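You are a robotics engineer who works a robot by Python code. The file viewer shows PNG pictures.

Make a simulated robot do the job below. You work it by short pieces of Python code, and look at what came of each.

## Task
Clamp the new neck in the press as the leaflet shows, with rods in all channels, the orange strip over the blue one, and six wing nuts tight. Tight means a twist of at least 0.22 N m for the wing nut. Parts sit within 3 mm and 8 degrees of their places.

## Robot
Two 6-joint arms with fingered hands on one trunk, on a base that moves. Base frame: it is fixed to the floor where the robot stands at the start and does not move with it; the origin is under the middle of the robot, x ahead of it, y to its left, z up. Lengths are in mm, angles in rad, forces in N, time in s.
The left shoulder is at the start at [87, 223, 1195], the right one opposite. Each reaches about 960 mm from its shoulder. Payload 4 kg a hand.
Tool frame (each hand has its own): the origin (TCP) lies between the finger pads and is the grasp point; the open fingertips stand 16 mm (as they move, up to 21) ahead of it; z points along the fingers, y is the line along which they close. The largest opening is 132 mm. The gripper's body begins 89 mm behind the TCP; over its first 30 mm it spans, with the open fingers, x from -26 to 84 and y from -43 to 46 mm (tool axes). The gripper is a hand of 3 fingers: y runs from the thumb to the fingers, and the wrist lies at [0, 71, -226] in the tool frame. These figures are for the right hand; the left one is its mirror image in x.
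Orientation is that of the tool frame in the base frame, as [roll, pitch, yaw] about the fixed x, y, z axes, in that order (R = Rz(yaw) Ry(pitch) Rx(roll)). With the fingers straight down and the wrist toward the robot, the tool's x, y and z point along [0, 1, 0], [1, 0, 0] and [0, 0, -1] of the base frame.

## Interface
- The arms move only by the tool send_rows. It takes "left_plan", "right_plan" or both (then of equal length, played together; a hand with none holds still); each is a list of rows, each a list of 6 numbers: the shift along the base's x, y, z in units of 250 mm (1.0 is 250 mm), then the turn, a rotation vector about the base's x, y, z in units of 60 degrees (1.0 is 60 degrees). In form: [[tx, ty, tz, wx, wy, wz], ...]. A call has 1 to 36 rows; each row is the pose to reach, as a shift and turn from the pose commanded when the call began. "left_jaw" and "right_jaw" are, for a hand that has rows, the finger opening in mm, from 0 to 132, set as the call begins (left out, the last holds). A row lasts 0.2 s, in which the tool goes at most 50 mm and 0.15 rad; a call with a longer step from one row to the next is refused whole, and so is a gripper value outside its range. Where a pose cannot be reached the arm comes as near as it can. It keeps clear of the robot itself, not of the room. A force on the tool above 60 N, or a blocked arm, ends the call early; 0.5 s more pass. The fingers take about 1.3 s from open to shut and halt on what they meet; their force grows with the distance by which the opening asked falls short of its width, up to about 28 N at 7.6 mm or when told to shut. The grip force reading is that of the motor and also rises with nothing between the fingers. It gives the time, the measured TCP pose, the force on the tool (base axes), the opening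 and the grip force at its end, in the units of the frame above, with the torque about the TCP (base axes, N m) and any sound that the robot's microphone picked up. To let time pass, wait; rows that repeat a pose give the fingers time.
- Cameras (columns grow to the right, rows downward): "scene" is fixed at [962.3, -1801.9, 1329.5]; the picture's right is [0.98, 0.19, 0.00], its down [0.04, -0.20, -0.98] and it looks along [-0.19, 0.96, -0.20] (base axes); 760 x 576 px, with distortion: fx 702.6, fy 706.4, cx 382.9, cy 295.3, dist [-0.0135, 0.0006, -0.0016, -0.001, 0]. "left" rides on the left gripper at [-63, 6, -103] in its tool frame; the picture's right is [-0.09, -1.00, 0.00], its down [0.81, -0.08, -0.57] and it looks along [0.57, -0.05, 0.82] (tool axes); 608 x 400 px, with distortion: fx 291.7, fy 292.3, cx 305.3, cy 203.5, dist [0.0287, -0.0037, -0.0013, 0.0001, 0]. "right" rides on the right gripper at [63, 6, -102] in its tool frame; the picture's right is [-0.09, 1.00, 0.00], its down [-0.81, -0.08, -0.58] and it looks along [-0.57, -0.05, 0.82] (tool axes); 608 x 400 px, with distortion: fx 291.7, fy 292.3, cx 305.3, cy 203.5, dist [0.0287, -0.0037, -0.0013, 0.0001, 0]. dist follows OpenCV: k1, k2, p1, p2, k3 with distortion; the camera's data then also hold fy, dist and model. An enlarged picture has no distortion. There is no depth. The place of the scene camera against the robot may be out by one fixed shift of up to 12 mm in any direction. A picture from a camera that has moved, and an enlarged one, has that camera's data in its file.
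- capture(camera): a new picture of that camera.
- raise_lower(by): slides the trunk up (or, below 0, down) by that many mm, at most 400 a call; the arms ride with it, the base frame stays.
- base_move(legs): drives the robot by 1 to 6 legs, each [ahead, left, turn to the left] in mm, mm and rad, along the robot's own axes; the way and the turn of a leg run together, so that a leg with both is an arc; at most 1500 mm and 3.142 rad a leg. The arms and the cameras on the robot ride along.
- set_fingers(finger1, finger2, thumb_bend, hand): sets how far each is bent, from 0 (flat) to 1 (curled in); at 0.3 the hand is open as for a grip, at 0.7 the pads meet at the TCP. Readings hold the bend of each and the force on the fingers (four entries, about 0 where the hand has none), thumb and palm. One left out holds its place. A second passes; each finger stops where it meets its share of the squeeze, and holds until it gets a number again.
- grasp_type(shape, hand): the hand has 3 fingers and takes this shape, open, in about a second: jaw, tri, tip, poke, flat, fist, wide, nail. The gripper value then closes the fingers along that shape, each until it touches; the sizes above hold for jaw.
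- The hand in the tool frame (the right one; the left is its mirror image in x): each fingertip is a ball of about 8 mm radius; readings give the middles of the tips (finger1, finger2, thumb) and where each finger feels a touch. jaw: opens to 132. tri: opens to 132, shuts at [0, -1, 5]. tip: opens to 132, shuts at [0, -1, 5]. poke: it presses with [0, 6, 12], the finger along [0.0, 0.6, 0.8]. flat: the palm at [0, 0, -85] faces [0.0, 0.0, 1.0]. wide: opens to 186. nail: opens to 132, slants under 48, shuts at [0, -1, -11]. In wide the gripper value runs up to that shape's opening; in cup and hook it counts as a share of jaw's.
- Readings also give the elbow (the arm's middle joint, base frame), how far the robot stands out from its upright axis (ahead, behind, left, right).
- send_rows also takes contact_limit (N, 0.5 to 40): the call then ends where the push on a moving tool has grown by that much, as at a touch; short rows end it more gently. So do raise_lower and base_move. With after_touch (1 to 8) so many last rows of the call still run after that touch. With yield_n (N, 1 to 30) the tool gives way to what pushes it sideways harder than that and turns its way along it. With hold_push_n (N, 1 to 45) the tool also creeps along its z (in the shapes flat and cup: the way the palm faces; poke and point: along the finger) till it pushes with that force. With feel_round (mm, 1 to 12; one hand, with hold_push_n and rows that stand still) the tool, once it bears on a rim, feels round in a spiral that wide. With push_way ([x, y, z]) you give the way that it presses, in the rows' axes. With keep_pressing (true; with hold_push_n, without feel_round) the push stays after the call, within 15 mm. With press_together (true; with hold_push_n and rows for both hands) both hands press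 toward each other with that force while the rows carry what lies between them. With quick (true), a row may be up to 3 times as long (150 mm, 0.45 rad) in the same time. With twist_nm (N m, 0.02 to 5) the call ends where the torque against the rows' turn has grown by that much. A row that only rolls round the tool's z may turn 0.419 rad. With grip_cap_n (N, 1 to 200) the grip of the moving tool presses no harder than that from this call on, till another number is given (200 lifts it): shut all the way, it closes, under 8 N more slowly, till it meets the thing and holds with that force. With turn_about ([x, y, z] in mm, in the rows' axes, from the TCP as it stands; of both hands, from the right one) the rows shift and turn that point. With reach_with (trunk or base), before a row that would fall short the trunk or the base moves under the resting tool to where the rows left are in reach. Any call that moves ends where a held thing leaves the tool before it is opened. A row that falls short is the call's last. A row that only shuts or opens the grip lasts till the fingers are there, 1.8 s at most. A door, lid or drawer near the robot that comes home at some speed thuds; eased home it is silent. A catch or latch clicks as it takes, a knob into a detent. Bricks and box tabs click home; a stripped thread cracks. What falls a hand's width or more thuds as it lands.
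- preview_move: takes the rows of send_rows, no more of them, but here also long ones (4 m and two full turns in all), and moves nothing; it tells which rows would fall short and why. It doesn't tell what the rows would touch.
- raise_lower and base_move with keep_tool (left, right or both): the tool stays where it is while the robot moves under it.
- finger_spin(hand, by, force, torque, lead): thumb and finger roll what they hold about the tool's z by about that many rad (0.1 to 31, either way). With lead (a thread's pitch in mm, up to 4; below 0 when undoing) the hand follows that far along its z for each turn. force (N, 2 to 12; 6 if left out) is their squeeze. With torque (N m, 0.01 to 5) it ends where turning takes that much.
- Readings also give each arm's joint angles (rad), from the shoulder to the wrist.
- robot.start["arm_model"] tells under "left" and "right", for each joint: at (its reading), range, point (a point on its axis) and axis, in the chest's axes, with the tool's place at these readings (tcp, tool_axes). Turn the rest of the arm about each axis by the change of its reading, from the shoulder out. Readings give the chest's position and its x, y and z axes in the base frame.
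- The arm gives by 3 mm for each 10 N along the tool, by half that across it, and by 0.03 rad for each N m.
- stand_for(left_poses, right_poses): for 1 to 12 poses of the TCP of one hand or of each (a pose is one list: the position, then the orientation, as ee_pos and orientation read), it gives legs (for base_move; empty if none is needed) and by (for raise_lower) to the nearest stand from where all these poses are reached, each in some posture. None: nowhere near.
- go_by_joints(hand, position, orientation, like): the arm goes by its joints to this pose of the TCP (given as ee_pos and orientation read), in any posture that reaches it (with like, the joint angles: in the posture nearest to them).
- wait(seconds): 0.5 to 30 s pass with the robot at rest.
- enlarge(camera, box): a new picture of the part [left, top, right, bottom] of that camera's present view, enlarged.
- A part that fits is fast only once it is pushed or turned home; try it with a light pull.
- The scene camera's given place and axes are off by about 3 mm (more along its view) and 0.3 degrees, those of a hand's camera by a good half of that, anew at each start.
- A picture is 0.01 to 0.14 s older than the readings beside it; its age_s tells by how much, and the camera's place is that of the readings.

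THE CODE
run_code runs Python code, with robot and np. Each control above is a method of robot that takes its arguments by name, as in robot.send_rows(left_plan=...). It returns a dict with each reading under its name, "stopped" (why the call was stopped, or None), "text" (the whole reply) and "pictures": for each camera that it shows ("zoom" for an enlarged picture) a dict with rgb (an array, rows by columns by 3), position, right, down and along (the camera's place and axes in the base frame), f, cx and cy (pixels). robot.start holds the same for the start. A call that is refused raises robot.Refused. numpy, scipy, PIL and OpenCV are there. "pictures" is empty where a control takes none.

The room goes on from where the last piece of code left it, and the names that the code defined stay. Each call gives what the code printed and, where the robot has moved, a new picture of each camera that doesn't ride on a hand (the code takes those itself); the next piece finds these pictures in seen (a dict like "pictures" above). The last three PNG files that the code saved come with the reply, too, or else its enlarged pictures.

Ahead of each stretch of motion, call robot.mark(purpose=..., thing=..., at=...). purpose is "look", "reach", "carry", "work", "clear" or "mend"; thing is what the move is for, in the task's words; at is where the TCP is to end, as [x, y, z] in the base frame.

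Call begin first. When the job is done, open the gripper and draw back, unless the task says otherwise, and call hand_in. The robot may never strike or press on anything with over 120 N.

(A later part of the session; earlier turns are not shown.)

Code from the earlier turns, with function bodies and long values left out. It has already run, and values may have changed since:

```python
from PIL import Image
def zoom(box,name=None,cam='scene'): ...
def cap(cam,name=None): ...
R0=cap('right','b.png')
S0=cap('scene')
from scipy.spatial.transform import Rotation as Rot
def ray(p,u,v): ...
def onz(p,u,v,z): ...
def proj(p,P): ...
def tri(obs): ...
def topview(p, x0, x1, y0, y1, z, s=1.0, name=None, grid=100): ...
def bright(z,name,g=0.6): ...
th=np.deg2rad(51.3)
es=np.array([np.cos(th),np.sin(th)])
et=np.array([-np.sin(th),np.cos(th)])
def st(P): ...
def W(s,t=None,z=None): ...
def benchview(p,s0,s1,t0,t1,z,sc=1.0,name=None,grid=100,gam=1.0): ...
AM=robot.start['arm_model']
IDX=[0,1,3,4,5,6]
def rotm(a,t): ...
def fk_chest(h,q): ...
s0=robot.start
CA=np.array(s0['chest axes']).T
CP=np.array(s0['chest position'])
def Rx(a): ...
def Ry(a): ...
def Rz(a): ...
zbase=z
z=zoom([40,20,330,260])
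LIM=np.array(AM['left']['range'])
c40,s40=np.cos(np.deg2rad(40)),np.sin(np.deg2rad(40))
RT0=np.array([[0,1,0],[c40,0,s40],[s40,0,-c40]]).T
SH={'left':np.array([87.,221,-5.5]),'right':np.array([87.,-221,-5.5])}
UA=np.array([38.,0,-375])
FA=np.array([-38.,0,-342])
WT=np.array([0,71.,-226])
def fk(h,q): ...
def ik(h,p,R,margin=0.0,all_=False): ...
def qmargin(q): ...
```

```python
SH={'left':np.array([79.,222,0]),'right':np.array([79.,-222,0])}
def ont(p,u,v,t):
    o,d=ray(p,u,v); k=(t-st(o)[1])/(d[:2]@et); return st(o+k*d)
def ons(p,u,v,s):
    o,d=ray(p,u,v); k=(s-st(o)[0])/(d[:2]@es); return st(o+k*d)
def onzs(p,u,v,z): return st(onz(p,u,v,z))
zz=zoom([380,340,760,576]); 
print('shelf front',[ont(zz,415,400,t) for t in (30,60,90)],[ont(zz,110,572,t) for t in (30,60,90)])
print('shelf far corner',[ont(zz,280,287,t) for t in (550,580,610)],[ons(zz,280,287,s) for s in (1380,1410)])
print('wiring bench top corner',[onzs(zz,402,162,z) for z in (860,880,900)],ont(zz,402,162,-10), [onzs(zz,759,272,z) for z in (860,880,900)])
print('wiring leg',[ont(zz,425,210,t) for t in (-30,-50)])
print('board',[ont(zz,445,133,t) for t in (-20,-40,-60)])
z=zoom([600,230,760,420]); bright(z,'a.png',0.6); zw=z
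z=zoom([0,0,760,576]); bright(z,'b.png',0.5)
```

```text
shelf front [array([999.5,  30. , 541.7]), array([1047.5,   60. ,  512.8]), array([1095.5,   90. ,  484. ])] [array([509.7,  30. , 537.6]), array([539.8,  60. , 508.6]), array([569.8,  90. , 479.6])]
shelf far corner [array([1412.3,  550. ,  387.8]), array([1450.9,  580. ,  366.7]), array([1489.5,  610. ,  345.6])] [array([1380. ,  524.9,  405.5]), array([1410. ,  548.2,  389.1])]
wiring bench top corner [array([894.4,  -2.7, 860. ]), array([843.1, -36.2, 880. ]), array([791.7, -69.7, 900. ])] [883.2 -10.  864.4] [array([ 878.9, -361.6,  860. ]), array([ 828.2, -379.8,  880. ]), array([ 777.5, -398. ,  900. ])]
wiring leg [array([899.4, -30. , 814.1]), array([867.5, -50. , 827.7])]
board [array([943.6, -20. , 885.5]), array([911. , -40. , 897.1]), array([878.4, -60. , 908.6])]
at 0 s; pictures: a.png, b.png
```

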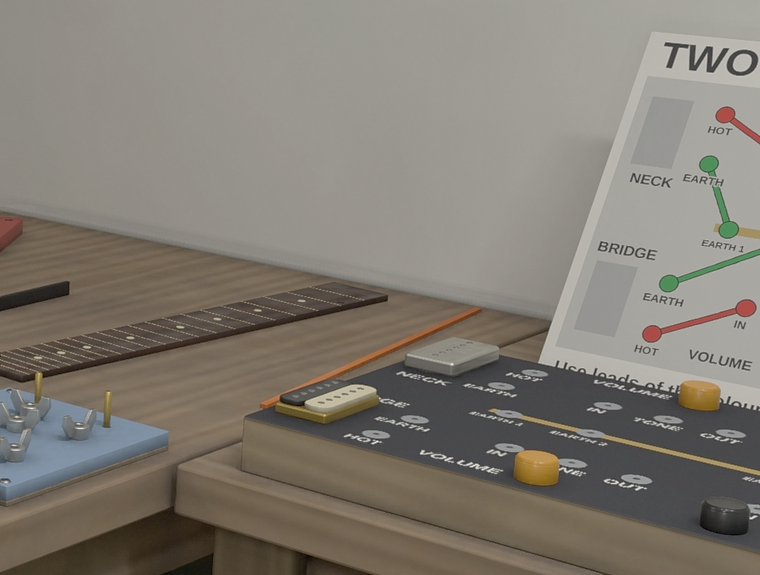

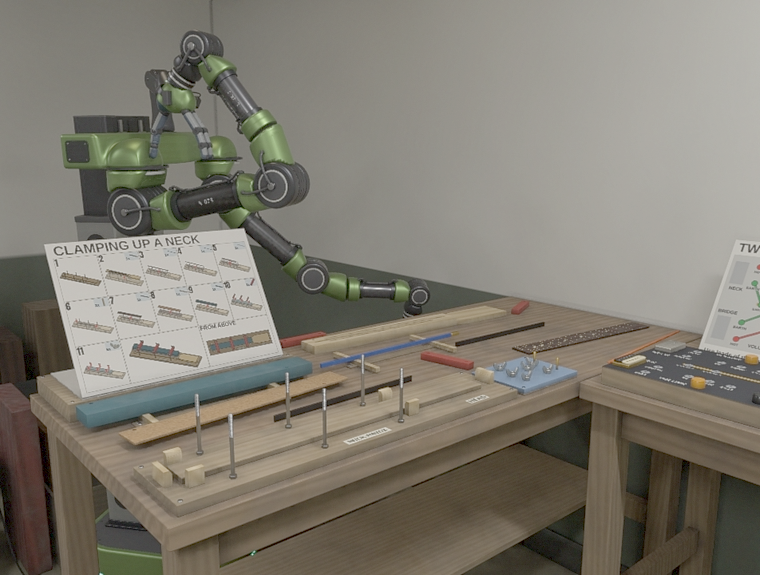

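```python
z=zoom([0,290,200,576]); bright(z,'a.png',0.4); zp=z
for u,v in [(45,575),(20,560),(5,555),(65,560)]:
    print(u,v,onzs(S0,u,v,0))
print(proj(R0,S0['position']),proj(R0,W(-311,-789,900)),proj(R0,W(-311,-789,0)))
for nm,u,v in [('col',143,378),('col2',275,392),('colup',157,355)]:
    print(nm,[onz(zbase,u,v,zz_) for zz_ in (265,280,300)])
bright(R0,'b.png',0.6)
```

```text
45 575 [ 165.5 1451.7    0. ]
20 560 [ 125.7 1594.9    0. ]
5 555 [  94.5 1659.3    0. ]
65 560 [ 241.  1499.3    0. ]
[670.8 598.7] [562.  419.2] [465.1 258.9]
col [array([-175.3, -150.1,  265. ]), array([-159.3, -173.4,  280. ]), array([-137.9, -204.4,  300. ])]
col2 [array([ -44.9, -149. ,  265. ]), array([ -30.7, -172.3,  280. ]), array([ -11.8, -203.3,  300. ])]
colup [array([-185.7, -110.9,  265. ]), array([-169.5, -134.7,  280. ]), array([-148. , -166.5,  300. ])]
at 0 s; pictures: a.png, b.png
```

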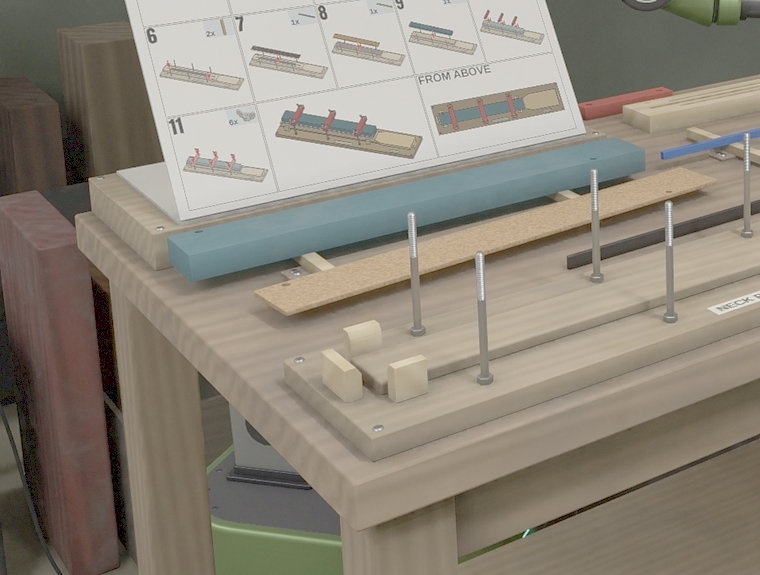

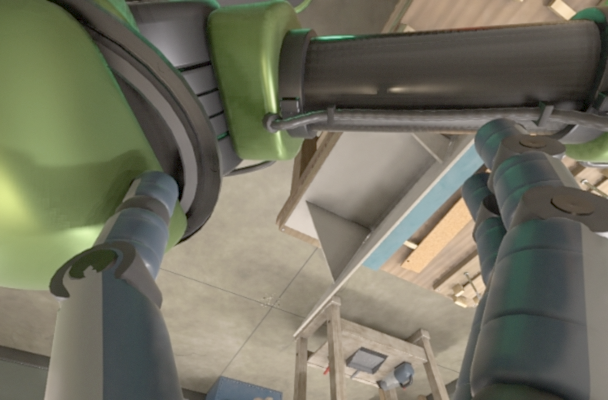

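```python
last=dict(robot.start)
def upd(r):
    global last
    last=r; return r
def pose(h,r=None):
    r=r or last
    return np.array(r[h+'_ee_pos'],float),Rot.from_euler('xyz',r[h+'_orientation']).as_matrix()
def chest(r=None):
    r=r or last
    return np.array(r['chest position'],float),np.array(r['chest axes']).T
def qof(h): return np.array(last[h+'_joint angles'],float)
def rows_from(h,poses):
    p0,R0=pose(h); rows=[]; prev=np.zeros(3)
    for p,R in poses:
        v=Rot.from_matrix(R@R0.T).as_rotvec(); a=np.linalg.norm(v)
        if a>1e-6:
            v2=v*(a-2*np.pi)/a
            if np.linalg.norm(v2-prev)<np.linalg.norm(v-prev): v=v2
        prev=v
        rows.append(list((p-p0)/250)+list(v/(np.pi/3)))
    return [[float(x) for x in r] for r in rows]
def resample(dense,dp=46,da=0.138,n=None):
    "dense: list of (p,R); returns rows evenly spaced in max-norm"
    c=[0]
    for (p,R),(p2,R2) in zip(dense[:-1],dense[1:]):
        c.append(c[-1]+max(np.linalg.norm(p2-p)/dp,Rot.from_matrix(R2@R.T).magnitude()/da,1e-9))
    c=np.array(c); N=n or max(1,int(np.ceil(c[-1]-1e-6)))
    out=[]
    for x in np.linspace(0,c[-1],N+1)[1:]:
        i=min(np.searchsorted(c,x,side='right')-1,len(c)-2); f=(x-c[i])/(c[i+1]-c[i])
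        (p,R),(p2,R2)=dense[i],dense[i+1]
        out.append((p+f*(p2-p),Rot.from_rotvec(f*Rot.from_matrix(R2@R.T).as_rotvec()).as_matrix()@R))
    return out
from scipy.interpolate import PchipInterpolator
def jdense(h,qs,m=200):
    qs=np.array([qof(h)]+list(qs),float); d=np.r_[0,np.cumsum(np.abs(np.diff(qs,axis=0)).max(1))]
    Q=PchipInterpolator(d,qs)(np.linspace(0,d[-1],m)); cp,ca=chest()
    pm,Rm=pose(h); p0,R0,_,_=fk(h,qs[0]); off=pm-(ca@p0+cp); Ro=Rm@(ca@R0).T
    out=[]
    for q in Q:
        p,R,E,Wr=fk(h,q); out.append((ca@p+cp+off,Ro@ca@R))
    return out,Q
QT=np.array([0,0.35,0,2.0,0,-1.85,0])
dR,QR=jdense('right',[[0.07,1.5,0,1.85,0.02,1.76,0.01],[0.04,1.1,0,1.8,0,0.6,0],QT])
dL,QL=jdense('left',[QT])
for q in QR[::14]:
    p,R,E,Wr=fk('right',q); print(np.round(q,2).tolist(),p,p+R@[0,-76,4],p+R@[0,74,5],E)
for q in QL[::40]:
    p,R,E,Wr=fk('left',q); print(np.round(q,2).tolist(),st(CA@p+CP+[0,0,300]),E)
pR=resample(dR,48,0.147); print(len(pR),len(resample(dL)))
```

```text
[0.08, 1.64, 0.0, 2.16, 0.03, 1.76, 0.01] [ 194.6 -237.6  134.2] [ 118.7 -232.4  132. ] [ 268.2 -242.8  127.4] [ 449.2 -252.4   64.2]
[0.07, 1.51, 0.0, 1.86, 0.02, 1.76, 0.01] [ 251.2 -239.2  185.9] [ 181.3 -235.   215.6] [ 315.4 -243.3  149. ] [ 454.6 -248.7   16.3]
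[0.06, 1.41, 0.0, 1.83, 0.01, 1.67, 0.01] [ 262.6 -237.4  189.8] [ 201.3 -233.9  234.8] [ 316.7 -240.6  139.1] [ 454.4 -245.5  -24.1]
[0.05, 1.31, 0.0, 1.81, 0.01, 1.4, 0.01] [ 263.2 -234.6  233.9] [ 223.1 -232.5  298.5] [ 294.5 -236.4  166.7] [ 450.5 -242.4  -60.4]
[0.05, 1.22, 0.0, 1.8, 0.0, 1.04, 0.0] [ 293.1 -233.3  300.8] [ 285.4 -232.8  376.5] [ 291.8 -233.3  226.6] [ 443.6 -239.5  -93.9]
[0.04, 1.13, 0.0, 1.8, 0.0, 0.7, 0.0] [ 361.1 -233.9  351.8] [ 386.3 -234.9  423.7] [ 328.4 -232.5  285.3] [ 433.9 -236.9 -126. ]
[0.04, 1.04, 0.0, 1.8, 0.0, 0.41, 0.0] [ 444.2 -235.2  365.2] [ 493.6 -237.   423.1] [ 389.6 -233.2  315. ] [ 421.3 -234.4 -157.3]
[0.03, 0.95, 0.0, 1.81, 0.0, 0.14, 0.0] [ 534.6 -236.   350.1] [ 601.2 -238.   386.9] [ 465.9 -233.9  322.3] [ 406.1 -232.  -187.1]
[0.03, 0.86, 0.0, 1.82, 0.0, -0.14, 0.0] [ 622.8 -235.8  306.3] [ 698.  -237.7  317.8] [ 548.7 -233.9  303.9] [ 388.5 -229.9 -215. ]
[0.02, 0.78, 0.0, 1.83, 0.0, -0.41, 0.0] [ 699.  -234.6  236.3] [ 773.6 -236.2  221.6] [ 628.5 -233.2  259.3] [ 368.8 -227.9 -241. ]
[0.02, 0.69, 0.0, 1.85, 0.0, -0.69, 0.0] [ 754.9 -232.6  145.9] [ 820.4 -233.6  107.1] [ 696.1 -231.7  191. ] [ 347.3 -226.2 -264.7]
[0.01, 0.61, 0.0, 1.88, 0.0, -0.96, 0.0] [ 785.1 -229.9   42.6] [ 834.4 -230.5  -15.4] [ 744.3 -229.5  104.5] [ 324.2 -224.8 -286.2]
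[0.01, 0.53, 0.0, 1.91, 0.0, -1.24, 0.0] [ 787.2 -227.1  -64.6] [ 815.3 -227.3 -135.3] [ 768.4 -227.     7.2] [ 300.  -223.6 -305.4]
[0.0, 0.45, 0.0, 1.95, 0.0, -1.52, 0.0] [ 761.6 -224.5 -167.1] [ 766.  -224.5 -243.1] [ 766.2 -224.5  -93.1] [ 274.7 -222.7 -322.1]
[0.0, 0.37, 0.0, 1.99, 0.0, -1.79, 0.0] [ 711.4 -222.4 -257.2] [ 692.3 -222.4 -330.9] [ 738.6 -222.4 -188.2] [ 248.9 -222.1 -336.5]
[0.36, 0.68, 0.0, 0.8, -0.19, -1.67, -0.3] [1261.7  822.2  953.9] [ 327.5  314.4 -268. ]
[0.28, 0.61, 0.0, 1.05, -0.15, -1.71, -0.24] [1250.5  767.3 1003.9] [ 315.9  291.3 -284.9]
[0.21, 0.55, 0.0, 1.29, -0.11, -1.74, -0.18] [1223.9  720.6 1059.5] [ 301.3  270.1 -300.6]
[0.14, 0.48, 0.0, 1.53, -0.08, -1.78, -0.12] [1183.5  685.  1118.8] [ 284.   251.2 -314.9]
[0.07, 0.41, 0.0, 1.77, -0.04, -1.81, -0.06] [1131.6  662.9 1179.7] [ 264.3  235.  -327.9]
35 9
at 0 s; pictures: none, as the robot has not moved
```

```python
def show(r,hs=('left','right')):
    print('t',r['clock'],'stopped:',r['stopped'],'base',r.get('robot x, y, heading'),'chest',r.get('chest position'))
    for h in hs:
        print(' ',h,'st',st(r[h+'_ee_pos']),'ori',r[h+'_orientation'],'F',r[h+'_force'],'T',r[h+'_torque'],'w',r[h+'_width'],'gf',r[h+'_finger_force'],'q',r[h+'_joint angles'])
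    for k in r:
        if 'sound' in k or 'heard' in k: print(k,r[k])
robot.mark(purpose='reach',thing='neck',at=[float(x) for x in W(900,540,1000)])
r=upd(robot.raise_lower(by=300)); print(r['text'])
dR,QR=jdense('right',[[0.07,1.5,0,1.85,0.02,1.76,0.01],[0.04,1.1,0,1.8,0,0.6,0],QT])
dL,QL=jdense('left',[QT])
pR=resample(dR,n=36); pL=resample(dL,n=18); pL+= [pL[-1]]*18
rr=rows_from('right',pR); rl=rows_from('left',pL)
print(robot.preview_move(left_plan=rl,right_plan=rr)['text'])
```

```text
clock: 4.3
left_ee_pos: [689.3, 428.5, 952.1]
left_orientation: [2.667, -0.16, 1.598]
left_force: [-0.5, -0.6, -0.3]
left_torque: [-0.03, -0.02, -0.02]
left_width: 131.6
left_finger_force: 0.0
left_shape: jaw
left_bend: [0.3, 0.3, 0.3]
left_finger forces: [0.1, 0.0, 0.0, 0.1, 0.0, 0.1]
left_fingertips: [[-12.3, 74.1, 4.7], [12.0, 74.5, 5.1], [0.5, -75.9, 3.6]]
left_joint angles: [0.372, 0.7, 0.0, 0.768, -0.19, -1.648, -0.305]
left_elbow: [340.7, 318.0, 1231.0]
right_ee_pos: [190.3, -282.1, 1628.1]
right_orientation: [-3.113, -0.011, 1.485]
right_force: [26.9, -6.3, 6.4]
right_torque: [-0.03, 0.34, 0.52]
right_width: 131.7
right_finger_force: 0.0
right_shape: jaw
right_bend: [0.3, 0.3, 0.3]
right_finger forces: [0.0, 0.0, 0.1, 0.1, 0.0, 0.0]
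right_fingertips: [[11.7, 74.2, 4.7], [-12.5, 73.6, 5.0], [-0.5, -74.6, 3.6]]
right_touch: [-, -, [-5.3, -83.0, 10.1]]
right_joint angles: [0.024, 1.632, 0.0, 2.136, -0.009, 1.784, 0.044]
right_elbow: [448.6, -235.6, 1554.3]
trunk travel left (down, up): [-748.0, 92.0]
robot x, y, heading: [2.1, 6.0, -0.019]
stands out: [757.0, 292.0, 463.0, 350.0]
chest position: [-9.2, -48.6, 1499.2]
chest axes: [[0.9997, -0.0222, 0.0065], [0.0219, 0.9992, 0.0347], [-0.0073, -0.0346, 0.9994]]
every row is in reach
left fingertips at the last pose, as now bent (base frame): [[729.0, 155.0, 1302.0], [729.0, 179.0, 1303.0], [674.0, 173.0, 1164.0]]
right fingertips at the last pose, as now bent (base frame): [[716.0, -263.0, 1288.0], [715.0, -287.0, 1287.0], [662.0, -268.0, 1148.0]]
at 4 s; pictures: scene
```

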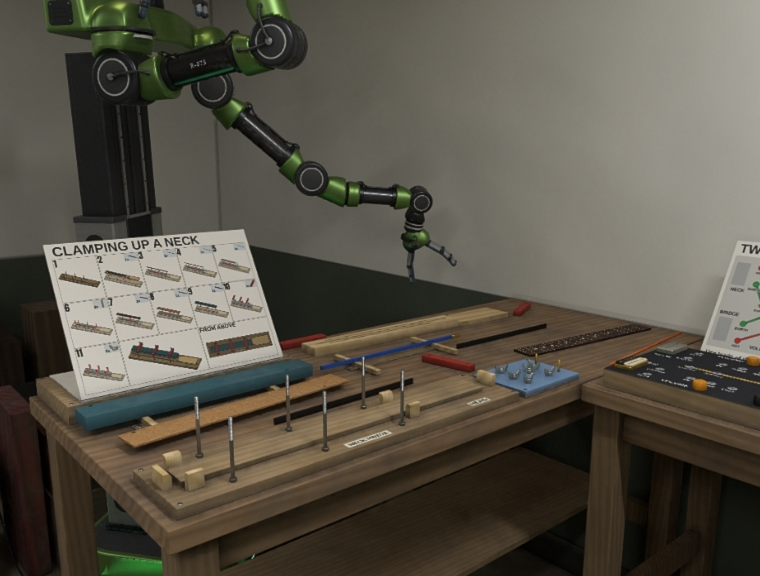

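```python
QT=np.array([0,0.4,0,2.1,0,-1.85,0])
dR,QR=jdense('right',[[0.024,1.5,0,1.83,0.0,1.78,0.02],[0.01,1.1,0,1.8,0,0.6,0],QT])
dL,QL=jdense('left',[QT])
pR=resample(dR,n=36); pL=resample(dL,n=18); pL+= [pL[-1]]*18
rr=rows_from('right',pR); rl=rows_from('left',pL)
pv=robot.preview_move(left_plan=rl,right_plan=rr); print(pv['text'])
if 'every row is in reach' in pv['text']:
    r=upd(robot.send_rows(left_plan=rl,right_plan=rr,left_jaw=90,right_jaw=90)); show(r)
    print(r['stands out'], r['pictures'].keys())
    La=cap('left','a.png'); Ra=cap('right','b.png')
```

```text
every row is in reach
left fingertips at the last pose, as now bent (base frame): [[720.0, 152.0, 1382.0], [720.0, 176.0, 1382.0], [686.0, 170.0, 1237.0]]
right fingertips at the last pose, as now bent (base frame): [[707.0, -265.0, 1367.0], [706.0, -289.0, 1366.0], [674.0, -271.0, 1221.0]]
t 13.3 stopped: None base [2.0, 6.0, -0.019] chest [-9.4, -48.9, 1499.2]
  left st [1061.1  646.2 1310.2] ori [1.795, -0.03, 1.543] F [0.2, -0.3, 1.1] T [0.01, 0.0, 0.02] w 91.5 gf 0.1 q [0.01, 0.403, 0.0, 2.091, 0.014, -1.852, -0.005]
  right st [ 707.9  382.4 1294.7] ori [1.776, -0.033, 1.539] F [0.0, -0.5, -0.4] T [-0.02, 0.0, -0.01] w 88.4 gf 0.2 q [-0.012, 0.379, 0.0, 2.112, -0.016, -1.827, 0.012]
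[722.0, 292.0, 289.0, 349.0] dict_keys([])
at 13 s; pictures: scene, a.png, b.png
```

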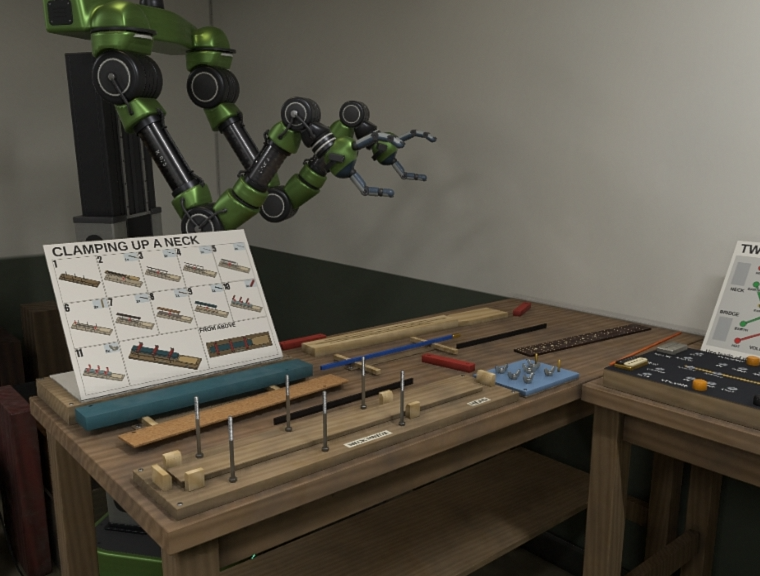

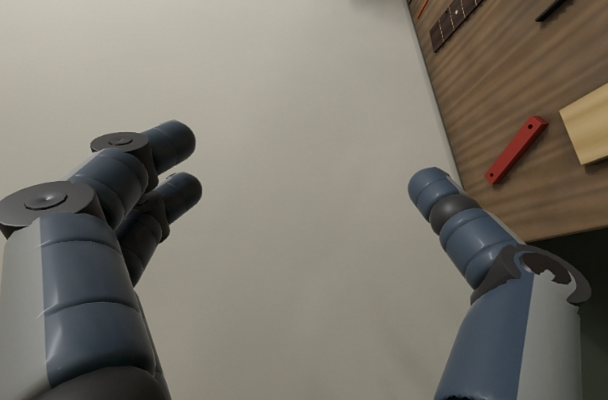

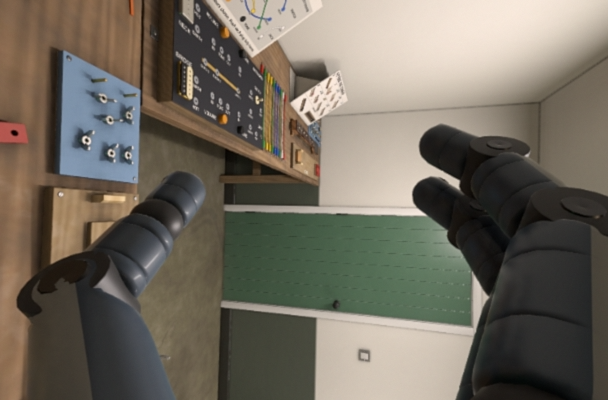

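```python
print(proj(Ra,S0['position']))
def base_st():
    x,y,hd=last['robot x, y, heading']; return st([x,y,0])[:2],hd
def legs_to(wps):
    "wps: list of (s,t,heading_world); straight legs if heading is unchanged, arcs otherwise"
    x,y,hd=last['robot x, y, heading']; p=np.array([x,y]); legs=[]
    for s,t,h2 in wps:
        q=W(s,t,0)[:2]; d=Rz(-hd)[:2,:2]@(q-p); a=h2-hd
        if abs(a)>1e-3:
            V=np.array([[np.sin(a),-(1-np.cos(a))],[1-np.cos(a),np.sin(a)]])/a
            d=np.linalg.solve(V,d)
        legs.append([float(d[0]),float(d[1]),float(a)]); p=q; hd=h2
    return legs
HT=th+np.pi/2   # heading facing +t
print(base_st())
lg=legs_to([(470,1060,th-np.pi/2)]); print(lg)
robot.mark(purpose='reach',thing='neck',at=[float(x) for x in W(900,540,1000)])
r=upd(robot.base_move(legs=lg)); show(r); print(base_st(),r['stands out'])
Lb=cap('left','a.png'); Rb=cap('right','b.png')
print(proj(Rb,S0['position']))
benchview(Rb,-2000,1500,-2000,2000,0,4,'c.png',grid=500,gam=0.7);
```

```text
[375.4 455.9]
(array([ 499.7, 1090.6]), -0.019)
[[19.746879320910995, -38.63987950843008, -0.6564424205218056]]
t 15.8 stopped: None base [5.8, -42.8, -0.673] chest [-29.7, -92.1, 1499.6]
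  left st [ 645.2  363.5 1310.1] ori [1.795, -0.031, 0.892] F [0.1, 0.1, -0.3] T [-0.02, 0.0, 0.01] w 91.5 gf 0.2 q [0.037, 0.386, 0.0, 2.128, 0.035, -1.861, -0.014]
  right st [ 204.3  366.4 1292.9] ori [1.779, -0.041, 0.887] F [-0.2, -0.2, 0.4] T [0.03, -0.03, -0.02] w 88.4 gf 0.2 q [-0.037, 0.372, 0.0, 2.147, -0.033, -1.85, 0.028]
(array([ 464. , 1057.1]), -0.673) [723.0, 290.0, 288.0, 364.0]
[380.5 144. ]
at 16 s; pictures: scene, a.png, b.png, c.png
```

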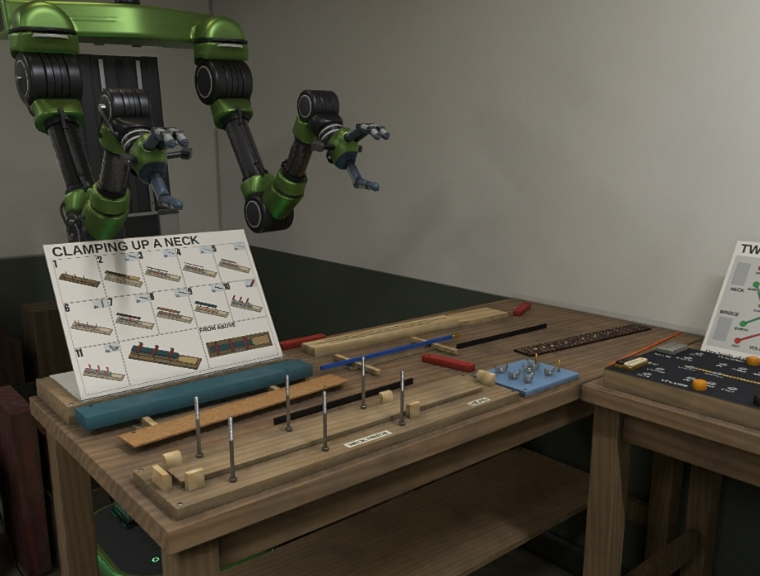

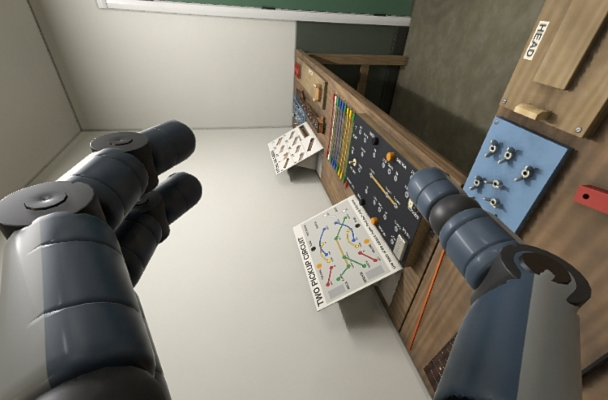

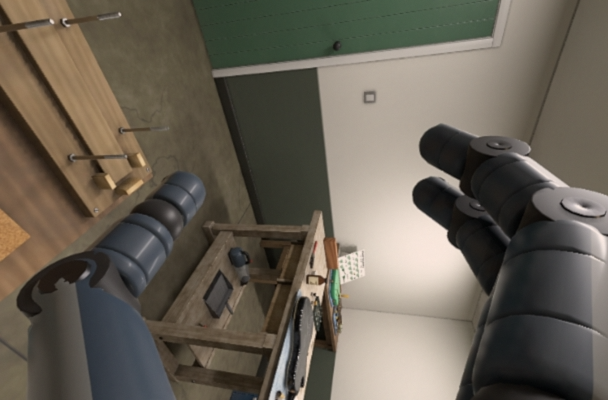

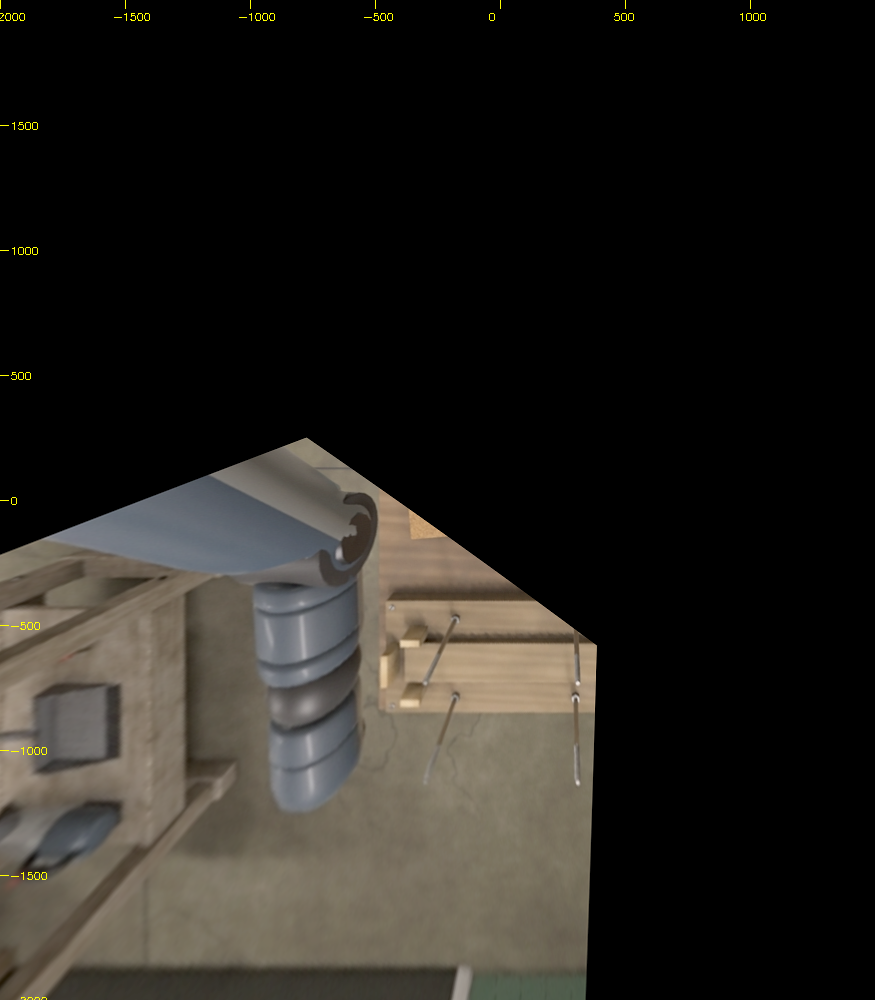

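```python
H0=th-np.pi/2
lg=legs_to([(-290,1030,H0),(-490,790,H0),(-490,0,H0)]); print(lg)
r=upd(robot.base_move(legs=lg)); show(r); print(base_st(),r['stands out'],r['chest axes'])
Lc=cap('left','a.png'); Rc=cap('right','b.png')
```

```text
[[26.19417348063354, -753.9957044431501, -0.002442420521805544], [240.0000000000001, -200.0000000000001, 0.0], [790.0, -5.035987661231128e-14, 0.0]]
t 26.9 stopped: None base [222.3, -1444.4, -0.685] chest [225.6, -1449.4, 1493.7]
  left st [-323.  -680.6 1309.4] ori [1.791, -0.026, 0.883] F [-0.4, -0.3, 0.4] T [0.01, 0.0, 0.0] w 91.6 gf 0.2 q [-0.106, 0.412, 0.0, 2.149, -0.089, -1.902, 0.037]
  right st [-765.7 -673.  1293.1] ori [1.775, -0.043, 0.873] F [0.3, 0.0, -0.8] T [0.01, 0.0, 0.0] w 88.4 gf 0.0 q [0.11, 0.36, 0.0, 2.155, 0.098, -1.845, -0.023]
(array([-494.5,   11.8]), -0.685) [722.0, 290.0, 299.0, 307.0] [[0.7744, -0.6327, -0.0051], [0.6327, 0.7744, 0.0003], [0.0038, -0.0034, 1.0]]
at 27 s; pictures: scene, a.png, b.png
```

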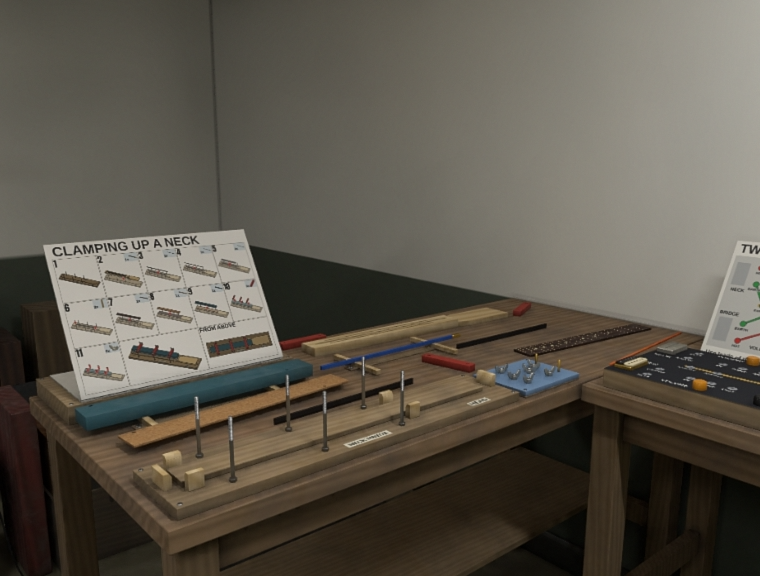

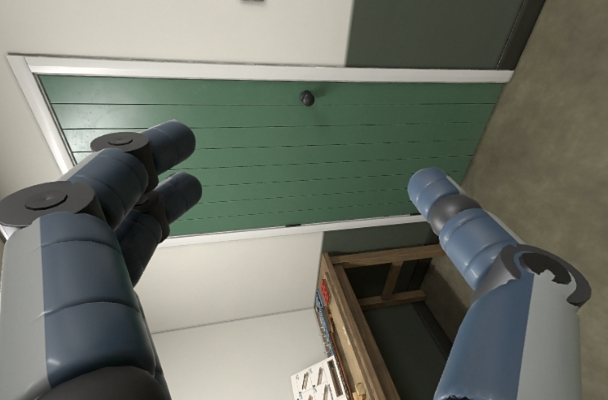

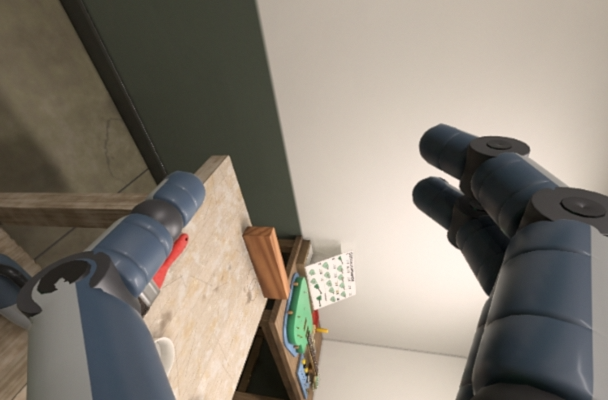

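```python
import pickle,os
tiles={}
for u in range(20,700,80):
    for v in range(285,500,60):
        tiles[(u,v)]=zoom([u,v,u+126,v+95])
print(len(tiles))
def bz(box,name,g=0.7,cam='scene'):
    z=zoom(box,cam=cam); bright(z,name,g); return z
zn1=bz([290,310,416,405],'a.png'); zn2=bz([400,285,526,380],'b.png'); zt=bz([480,330,606,425],'c.png')
```

```text
Traceback (most recent call last):
  File "code20", line 6, in <module>
    tiles[(u,v)]=zoom([u,v,u+126,v+95])
                 ~~~~^^^^^^^^^^^^^^^^^^
  File "code2", line 3, in zoom
    r=robot.enlarge(camera=cam,box=list(box))
Refused: 786 is not a number from 0 to 760
at 27 s; pictures: 071_zoom.png, 072_zoom.png, 073_zoom.png
```

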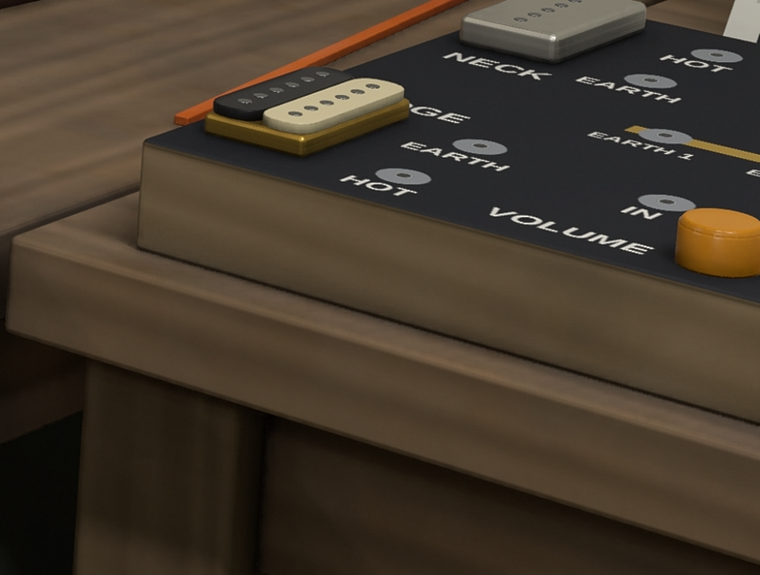

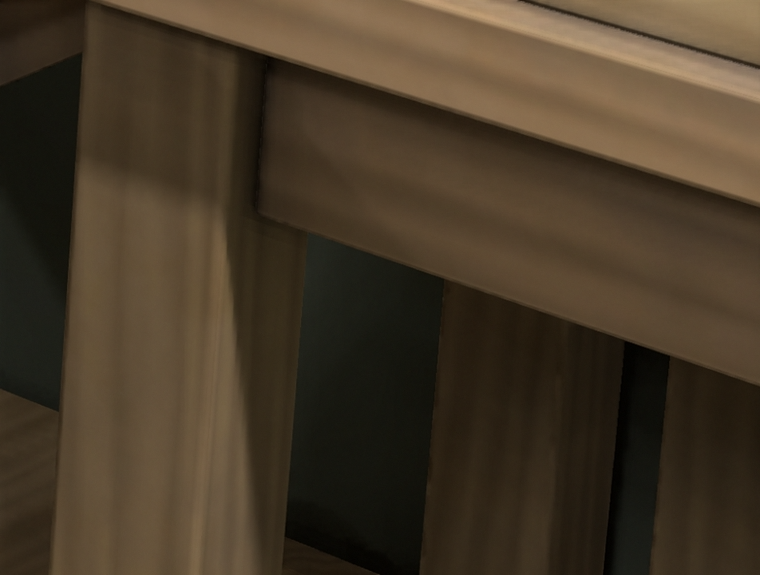

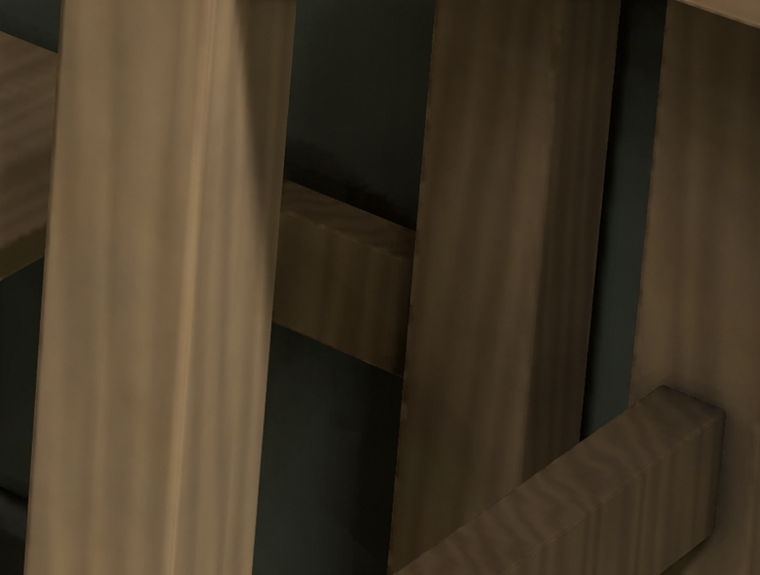

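```python
for v in (285,345): tiles[(620,v)]=zoom([620,v,746,v+95])
def bz(box,name,g=0.7,cam='scene'):
    z=zoom(box,cam=cam); bright(z,name,g); return z
zn1=bz([275,310,401,405],'a.png'); zn2=bz([410,285,536,380],'b.png'); zt=bz([470,330,596,425],'c.png')
```

```text
at 27 s; pictures: a.png, b.png, c.png
```

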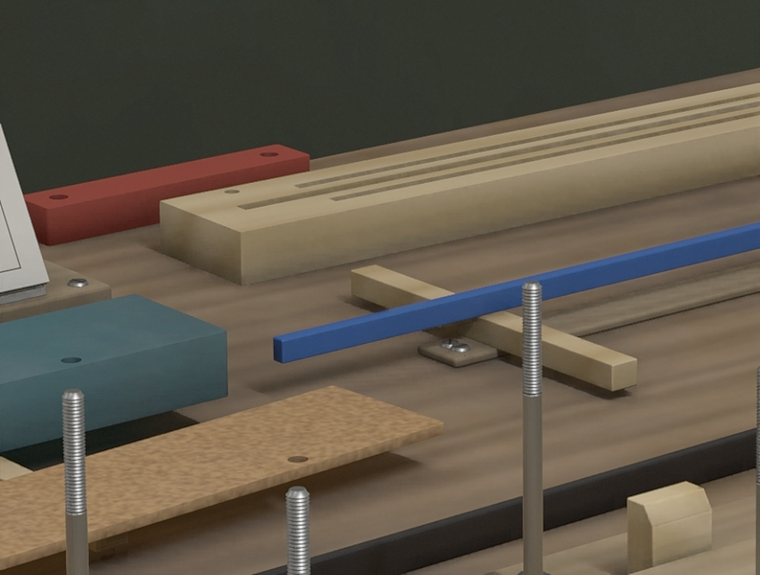

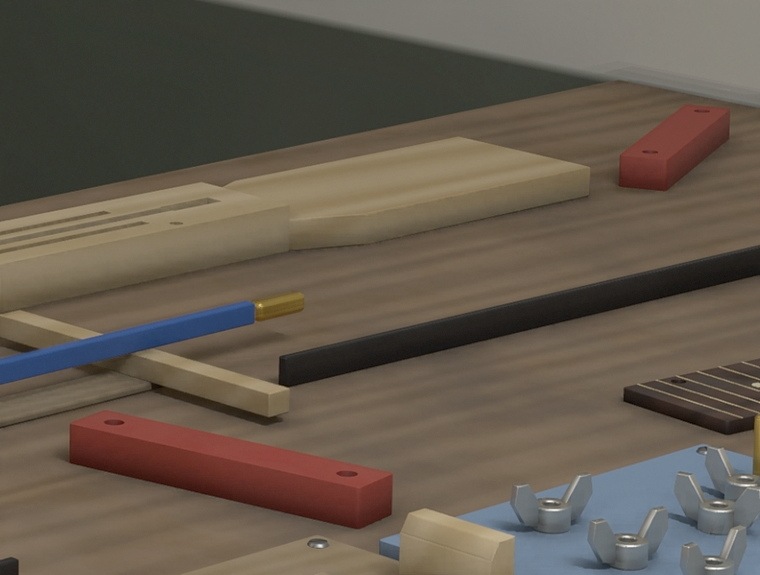

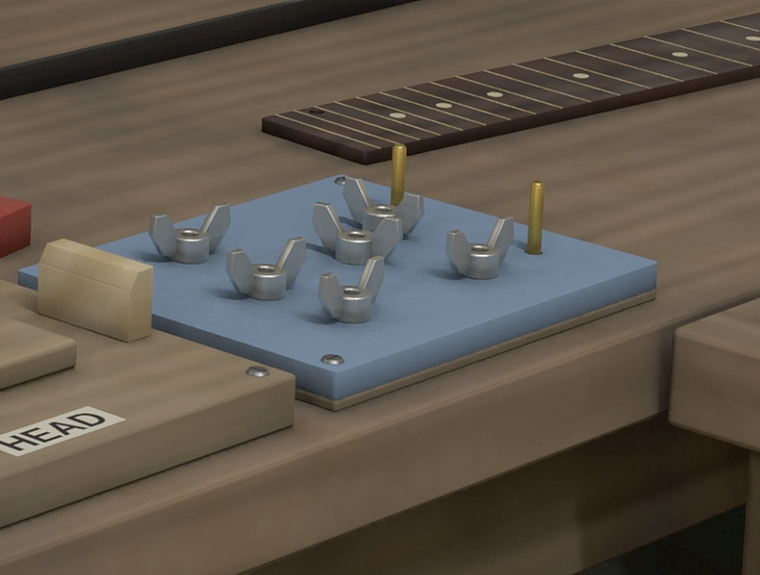

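```python
lg=legs_to([(0,-490,th),(430,-490,HT)]); print(lg)
r=upd(robot.base_move(legs=lg)); show(r); print(base_st(),HT,r['stands out'],r['chest axes'])
Ld=cap('left','a.png'); Rd=cap('right','b.png')
```

```text
[[783.5638830898224, -1.9873393537839503, 1.580353906273091], [337.7212102609027, -337.72121026090286, 1.5707963267948966]]
t 36.2 stopped: None base [1196.4, -1061.6, 2.453] chest [1197.3, -1057.9, 1493.7]
  left st [ 244.4  182.1 1310.4] ori [1.789, -0.026, -2.262] F [-0.6, 0.0, -0.3] T [-0.04, -0.02, -0.01] w 91.6 gf 0.2 q [-0.106, 0.412, 0.0, 2.145, -0.087, -1.901, 0.038]
  right st [ 685.9  175.1 1295.7] ori [1.774, -0.043, -2.27] F [0.4, -1.0, 0.3] T [0.03, 0.01, 0.01] w 88.4 gf 0.0 q [0.11, 0.361, 0.0, 2.15, 0.098, -1.843, -0.023]
(array([ 413.3, -509.1]), 2.453) 2.4661502330679874 [719.0, 290.0, 300.0, 306.0] [[-0.7724, 0.6351, -0.0022], [-0.6351, -0.7724, -0.0002], [-0.0018, 0.0012, 1.0]]
at 36 s; pictures: scene, a.png, b.png
```

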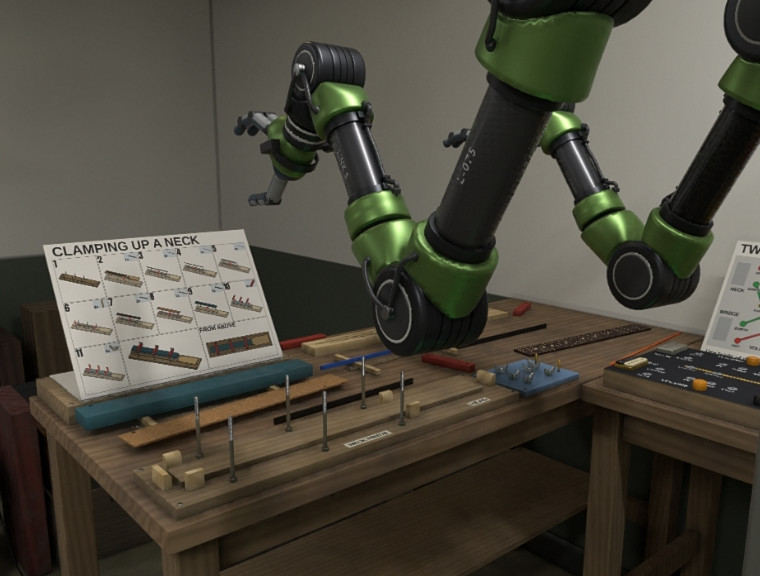

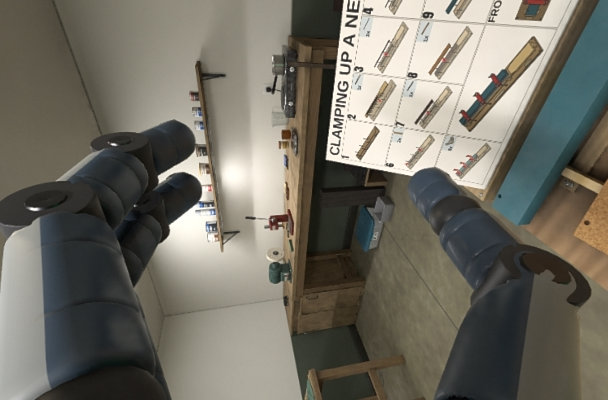

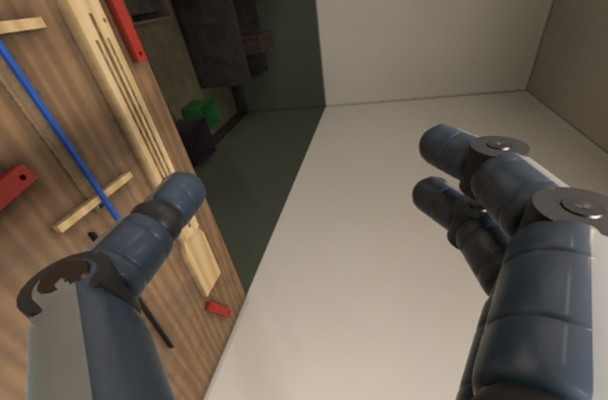

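```python
z=bz([340,10,480,110],'a.png',0.9,'left')
Image.open('a.png').rotate(-90,expand=True).save('a.png')
zq=bz([50,0,260,150],'b.png',0.8,'right')
zq2=bz([130,200,280,340],'c.png',0.8,'right')
```

```text
at 36 s; pictures: a.png, b.png, c.png
```

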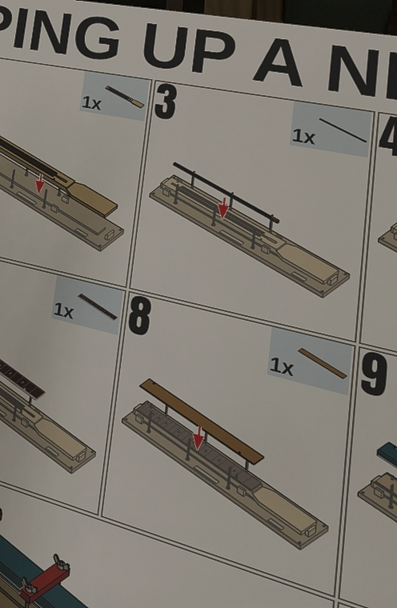

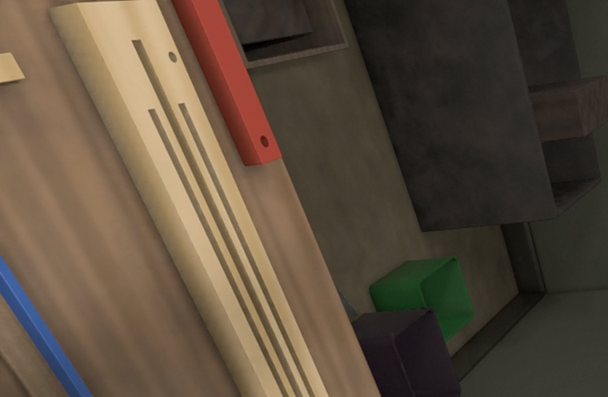

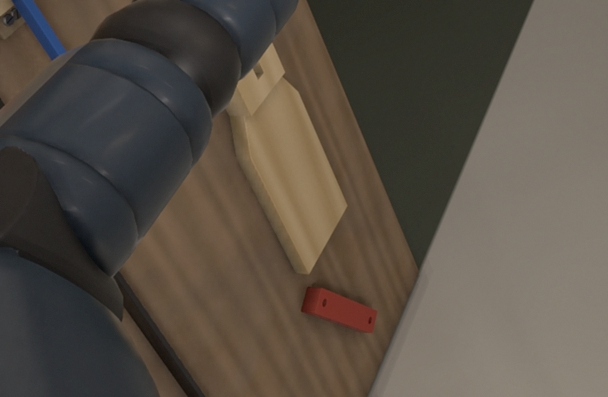

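```python
def T(*obs):
    X,e=tri(obs); return st(X),e
print('heel hole',T((zn1,232,191),(zq,172,57)))
print('chan heel',T((zn1,242,207),(zq,137,41)))
print('side near',T((zn1,334,198),(zq,152,109)),'side far',T((zn1,298,185),(zq,182,103)))
print('head near',T((zn2,589,167),(zq2,309,272)),'far',T((zn2,460,138),(zq2,347,206)))
print('chan head',T((zn2,213,199),(zq2,261,74)))
print('bar3',T((zn2,650,152),(zq2,324,302)),T((zn2,701,111),(zq2,370,320)))
print('bar1',T((zn1,269,154),(zq,264,141)))
def Rb_(yaw=0,tilt=0,side=0):
    "tool orientation: y along +t turned by yaw (deg, ccw); tilt: fingers lean toward tool +y; side: fingers lean toward tool -x"
    s3=np.r_[es,0]; t3=np.r_[et,0]
    R=np.stack([-s3,t3,[0,0,-1.]],1)
    return Rz(np.deg2rad(yaw))@R@Rx(-np.deg2rad(tilt))@Ry(-np.deg2rad(side))
print(st(W(0,0,0)+100*Rb_(0,20,0)[:,2]),st(W(0,0,0)+100*Rb_(0,0,20)[:,2]))
def ikw(h,P,R,stand,margin=0.0):
    s,t,z=stand[:3]; hd=HT+(np.deg2rad(stand[3]) if len(stand)>3 else 0)
    ca=Rz(hd); cp=W(s,t,z)
    sols=ik(h,ca.T@(W(P)-cp),ca.T@R,margin)
    out=[]
    for q in sols:
        p,_,E,Wr=fk(h,q)
        if q[3]>0.2: out.append((q,st(ca@E+cp),st(ca@Wr+cp)))
    return out
def best(h,P,R,stand):
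    o=[x for x in ikw(h,P,R,stand,-1) if x[0][5]<0 and abs(x[0][4])<2.5]
    if not o: return None
    return max(o,key=lambda x:qmargin(x[0]))
def table(h,items,stands):
    print(' '*14,*[f'{str(s):>22}' for s in stands])
    for nm,P,R in items:
        row=[]
        for s in stands:
            b=best(h,P,R,s)
            row.append('---' if b is None else f'm{qmargin(b[0]):.2f} e{b[0][3]:.2f} z{b[1][2]:.0f} t{b[1][1]:.0f}')
        print(f'{nm:14}',*[f'{x:>22}' for x in row])
itR=[('neck0',(900,540,875),Rb_(0,0)),('neck10',(900,540,875),Rb_(0,10)),('neck17',(900,540,875),Rb_(0,17)),('neckP10',(380,110,905),Rb_(0,10)),
('blue',(750,425,885),Rb_()),('blue10',(750,425,885),Rb_(0,10)),('rodP',(310,110,925),Rb_()),('orange',(1250,40,865),Rb_(5)),('carb2',(1065,345,868),Rb_()),
('pin',(910,120,890),Rb_()),('pinP1',(75,130,930),Rb_()),('pinP2',(490,95,930),Rb_()),('fret',(1195,180,865),Rb_(-7))]
table('right',itR,[(600,-150,1300),(600,-150,1400),(600,-150,1494),(600,-150,1580),(600,-250,1400),(600,-250,1494),(450,-250,1494)])
```

```text
heel hole (array([622.6, 574.5, 877.9]), [0.86, 0.86])
chan heel (array([612.2, 552.8, 877.9]), [1.07, 1.07])
side near (array([646.9, 538.9, 878.3]), [1.22, 1.22]) side far (array([647.4, 564.3, 878.4]), [1.29, 1.29])
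head near (array([1260.4,  499.2,  867.3]), [1.7, 1.7]) far (array([1265.8,  586.3,  865.8]), [1.93, 1.93])
chan head (array([1049.5,  547.9,  874.6]), [0.41, 0.41])
bar3 (array([1303.7,  496.3,  869.1]), [2.31, 2.31]) (array([1399.4,  540. ,  869.5]), [3.1, 3.1])
bar1 (array([681.3, 632.3, 871.5]), [0.91, 0.91])
[ -0.   34.2 -94. ] [ 34.2  -0.  -94. ]
                    (600, -150, 1300)      (600, -150, 1400)      (600, -150, 1494)      (600, -150, 1580)      (600, -250, 1400)      (600, -250, 1494)      (450, -250, 1494)
neck0          m-0.22 e0.48 z1150 t273                    ---                    ---                    ---                    ---                    ---                    ---
neck10         m-0.29 e0.94 z1077 t231 m0.03 e0.59 z1187 t238                    ---                    ---                    ---                    ---                    ---
neck17         m-0.26 e1.13 z1047 t207 m0.02 e0.88 z1142 t202                    ---                    ---                    ---                    ---                    ---
neckP10         m-0.31 e1.76 z974 t11 m-0.09 e1.60 z1057 t-4  m0.14 e1.37 z1147 t-8  m0.38 e1.05 z1239 t-2 m-0.11 e1.39 z1082 t-55 m0.13 e1.13 z1174 t-57 m-0.08 e1.60 z1126 t-110
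blue           m-0.66 e1.38 z1011 t169 m-0.40 e1.17 z1100 t155 m-0.09 e0.82 z1203 t167                    ---                    ---                    ---                    ---
blue10         m-0.58 e1.57 z989 t140 m-0.32 e1.38 z1075 t118 m-0.05 e1.11 z1169 t118 m0.29 e0.66 z1279 t153 m-0.08 e0.80 z1158 t116                    ---                    ---
rodP           m-0.23 e1.44 z1020 t40 m-0.05 e1.27 z1101 t31  m0.16 e1.00 z1195 t30  m0.46 e0.49 z1315 t47 m-0.04 e0.97 z1145 t-14  m0.24 e0.57 z1259 t-4 m-0.12 e1.34 z1153 t-59
orange         m-0.16 e1.80 z952 t-14 m0.04 e1.60 z1042 t-24 m0.25 e1.33 z1136 t-24 m0.48 e0.96 z1232 t-13 m-0.03 e1.42 z1061 t-80 m0.19 e1.12 z1157 t-77                    ---
carb2          m-0.55 e1.48 z991 t122 m-0.31 e1.26 z1081 t108 m-0.04 e0.93 z1182 t118                    --- m-0.09 e0.63 z1172 t106                    ---                    ---
pin            m-0.85 e2.40 z923 t-79 m-0.57 e2.19 z1027 t-124 m-0.31 e1.94 z1123 t-135 m-0.07 e1.66 z1207 t-124 m-0.60 e1.94 z1025 t-132 m-0.34 e1.70 z1118 t-143 m-0.20 e1.51 z1128 t-96
pinP1                             ---                    ---                    ---                    ---                    ---                    ---                    ---
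pinP2            m-0.49 e2.07 z948 t7 m-0.32 e1.92 z1033 t-21 m-0.11 e1.70 z1123 t-33 m0.09 e1.45 z1209 t-32 m-0.38 e1.69 z1052 t-68 m-0.17 e1.48 z1140 t-79 m-0.36 e1.78 z1119 t-135
fret            m-0.44 e1.66 z968 t44 m-0.23 e1.45 z1057 t30  m0.01 e1.16 z1153 t32  m0.30 e0.71 z1260 t57 m-0.20 e1.13 z1097 t-5  m0.10 e0.73 z1207 t10                    ---
at 36 s; pictures: none, as the robot has not moved
```

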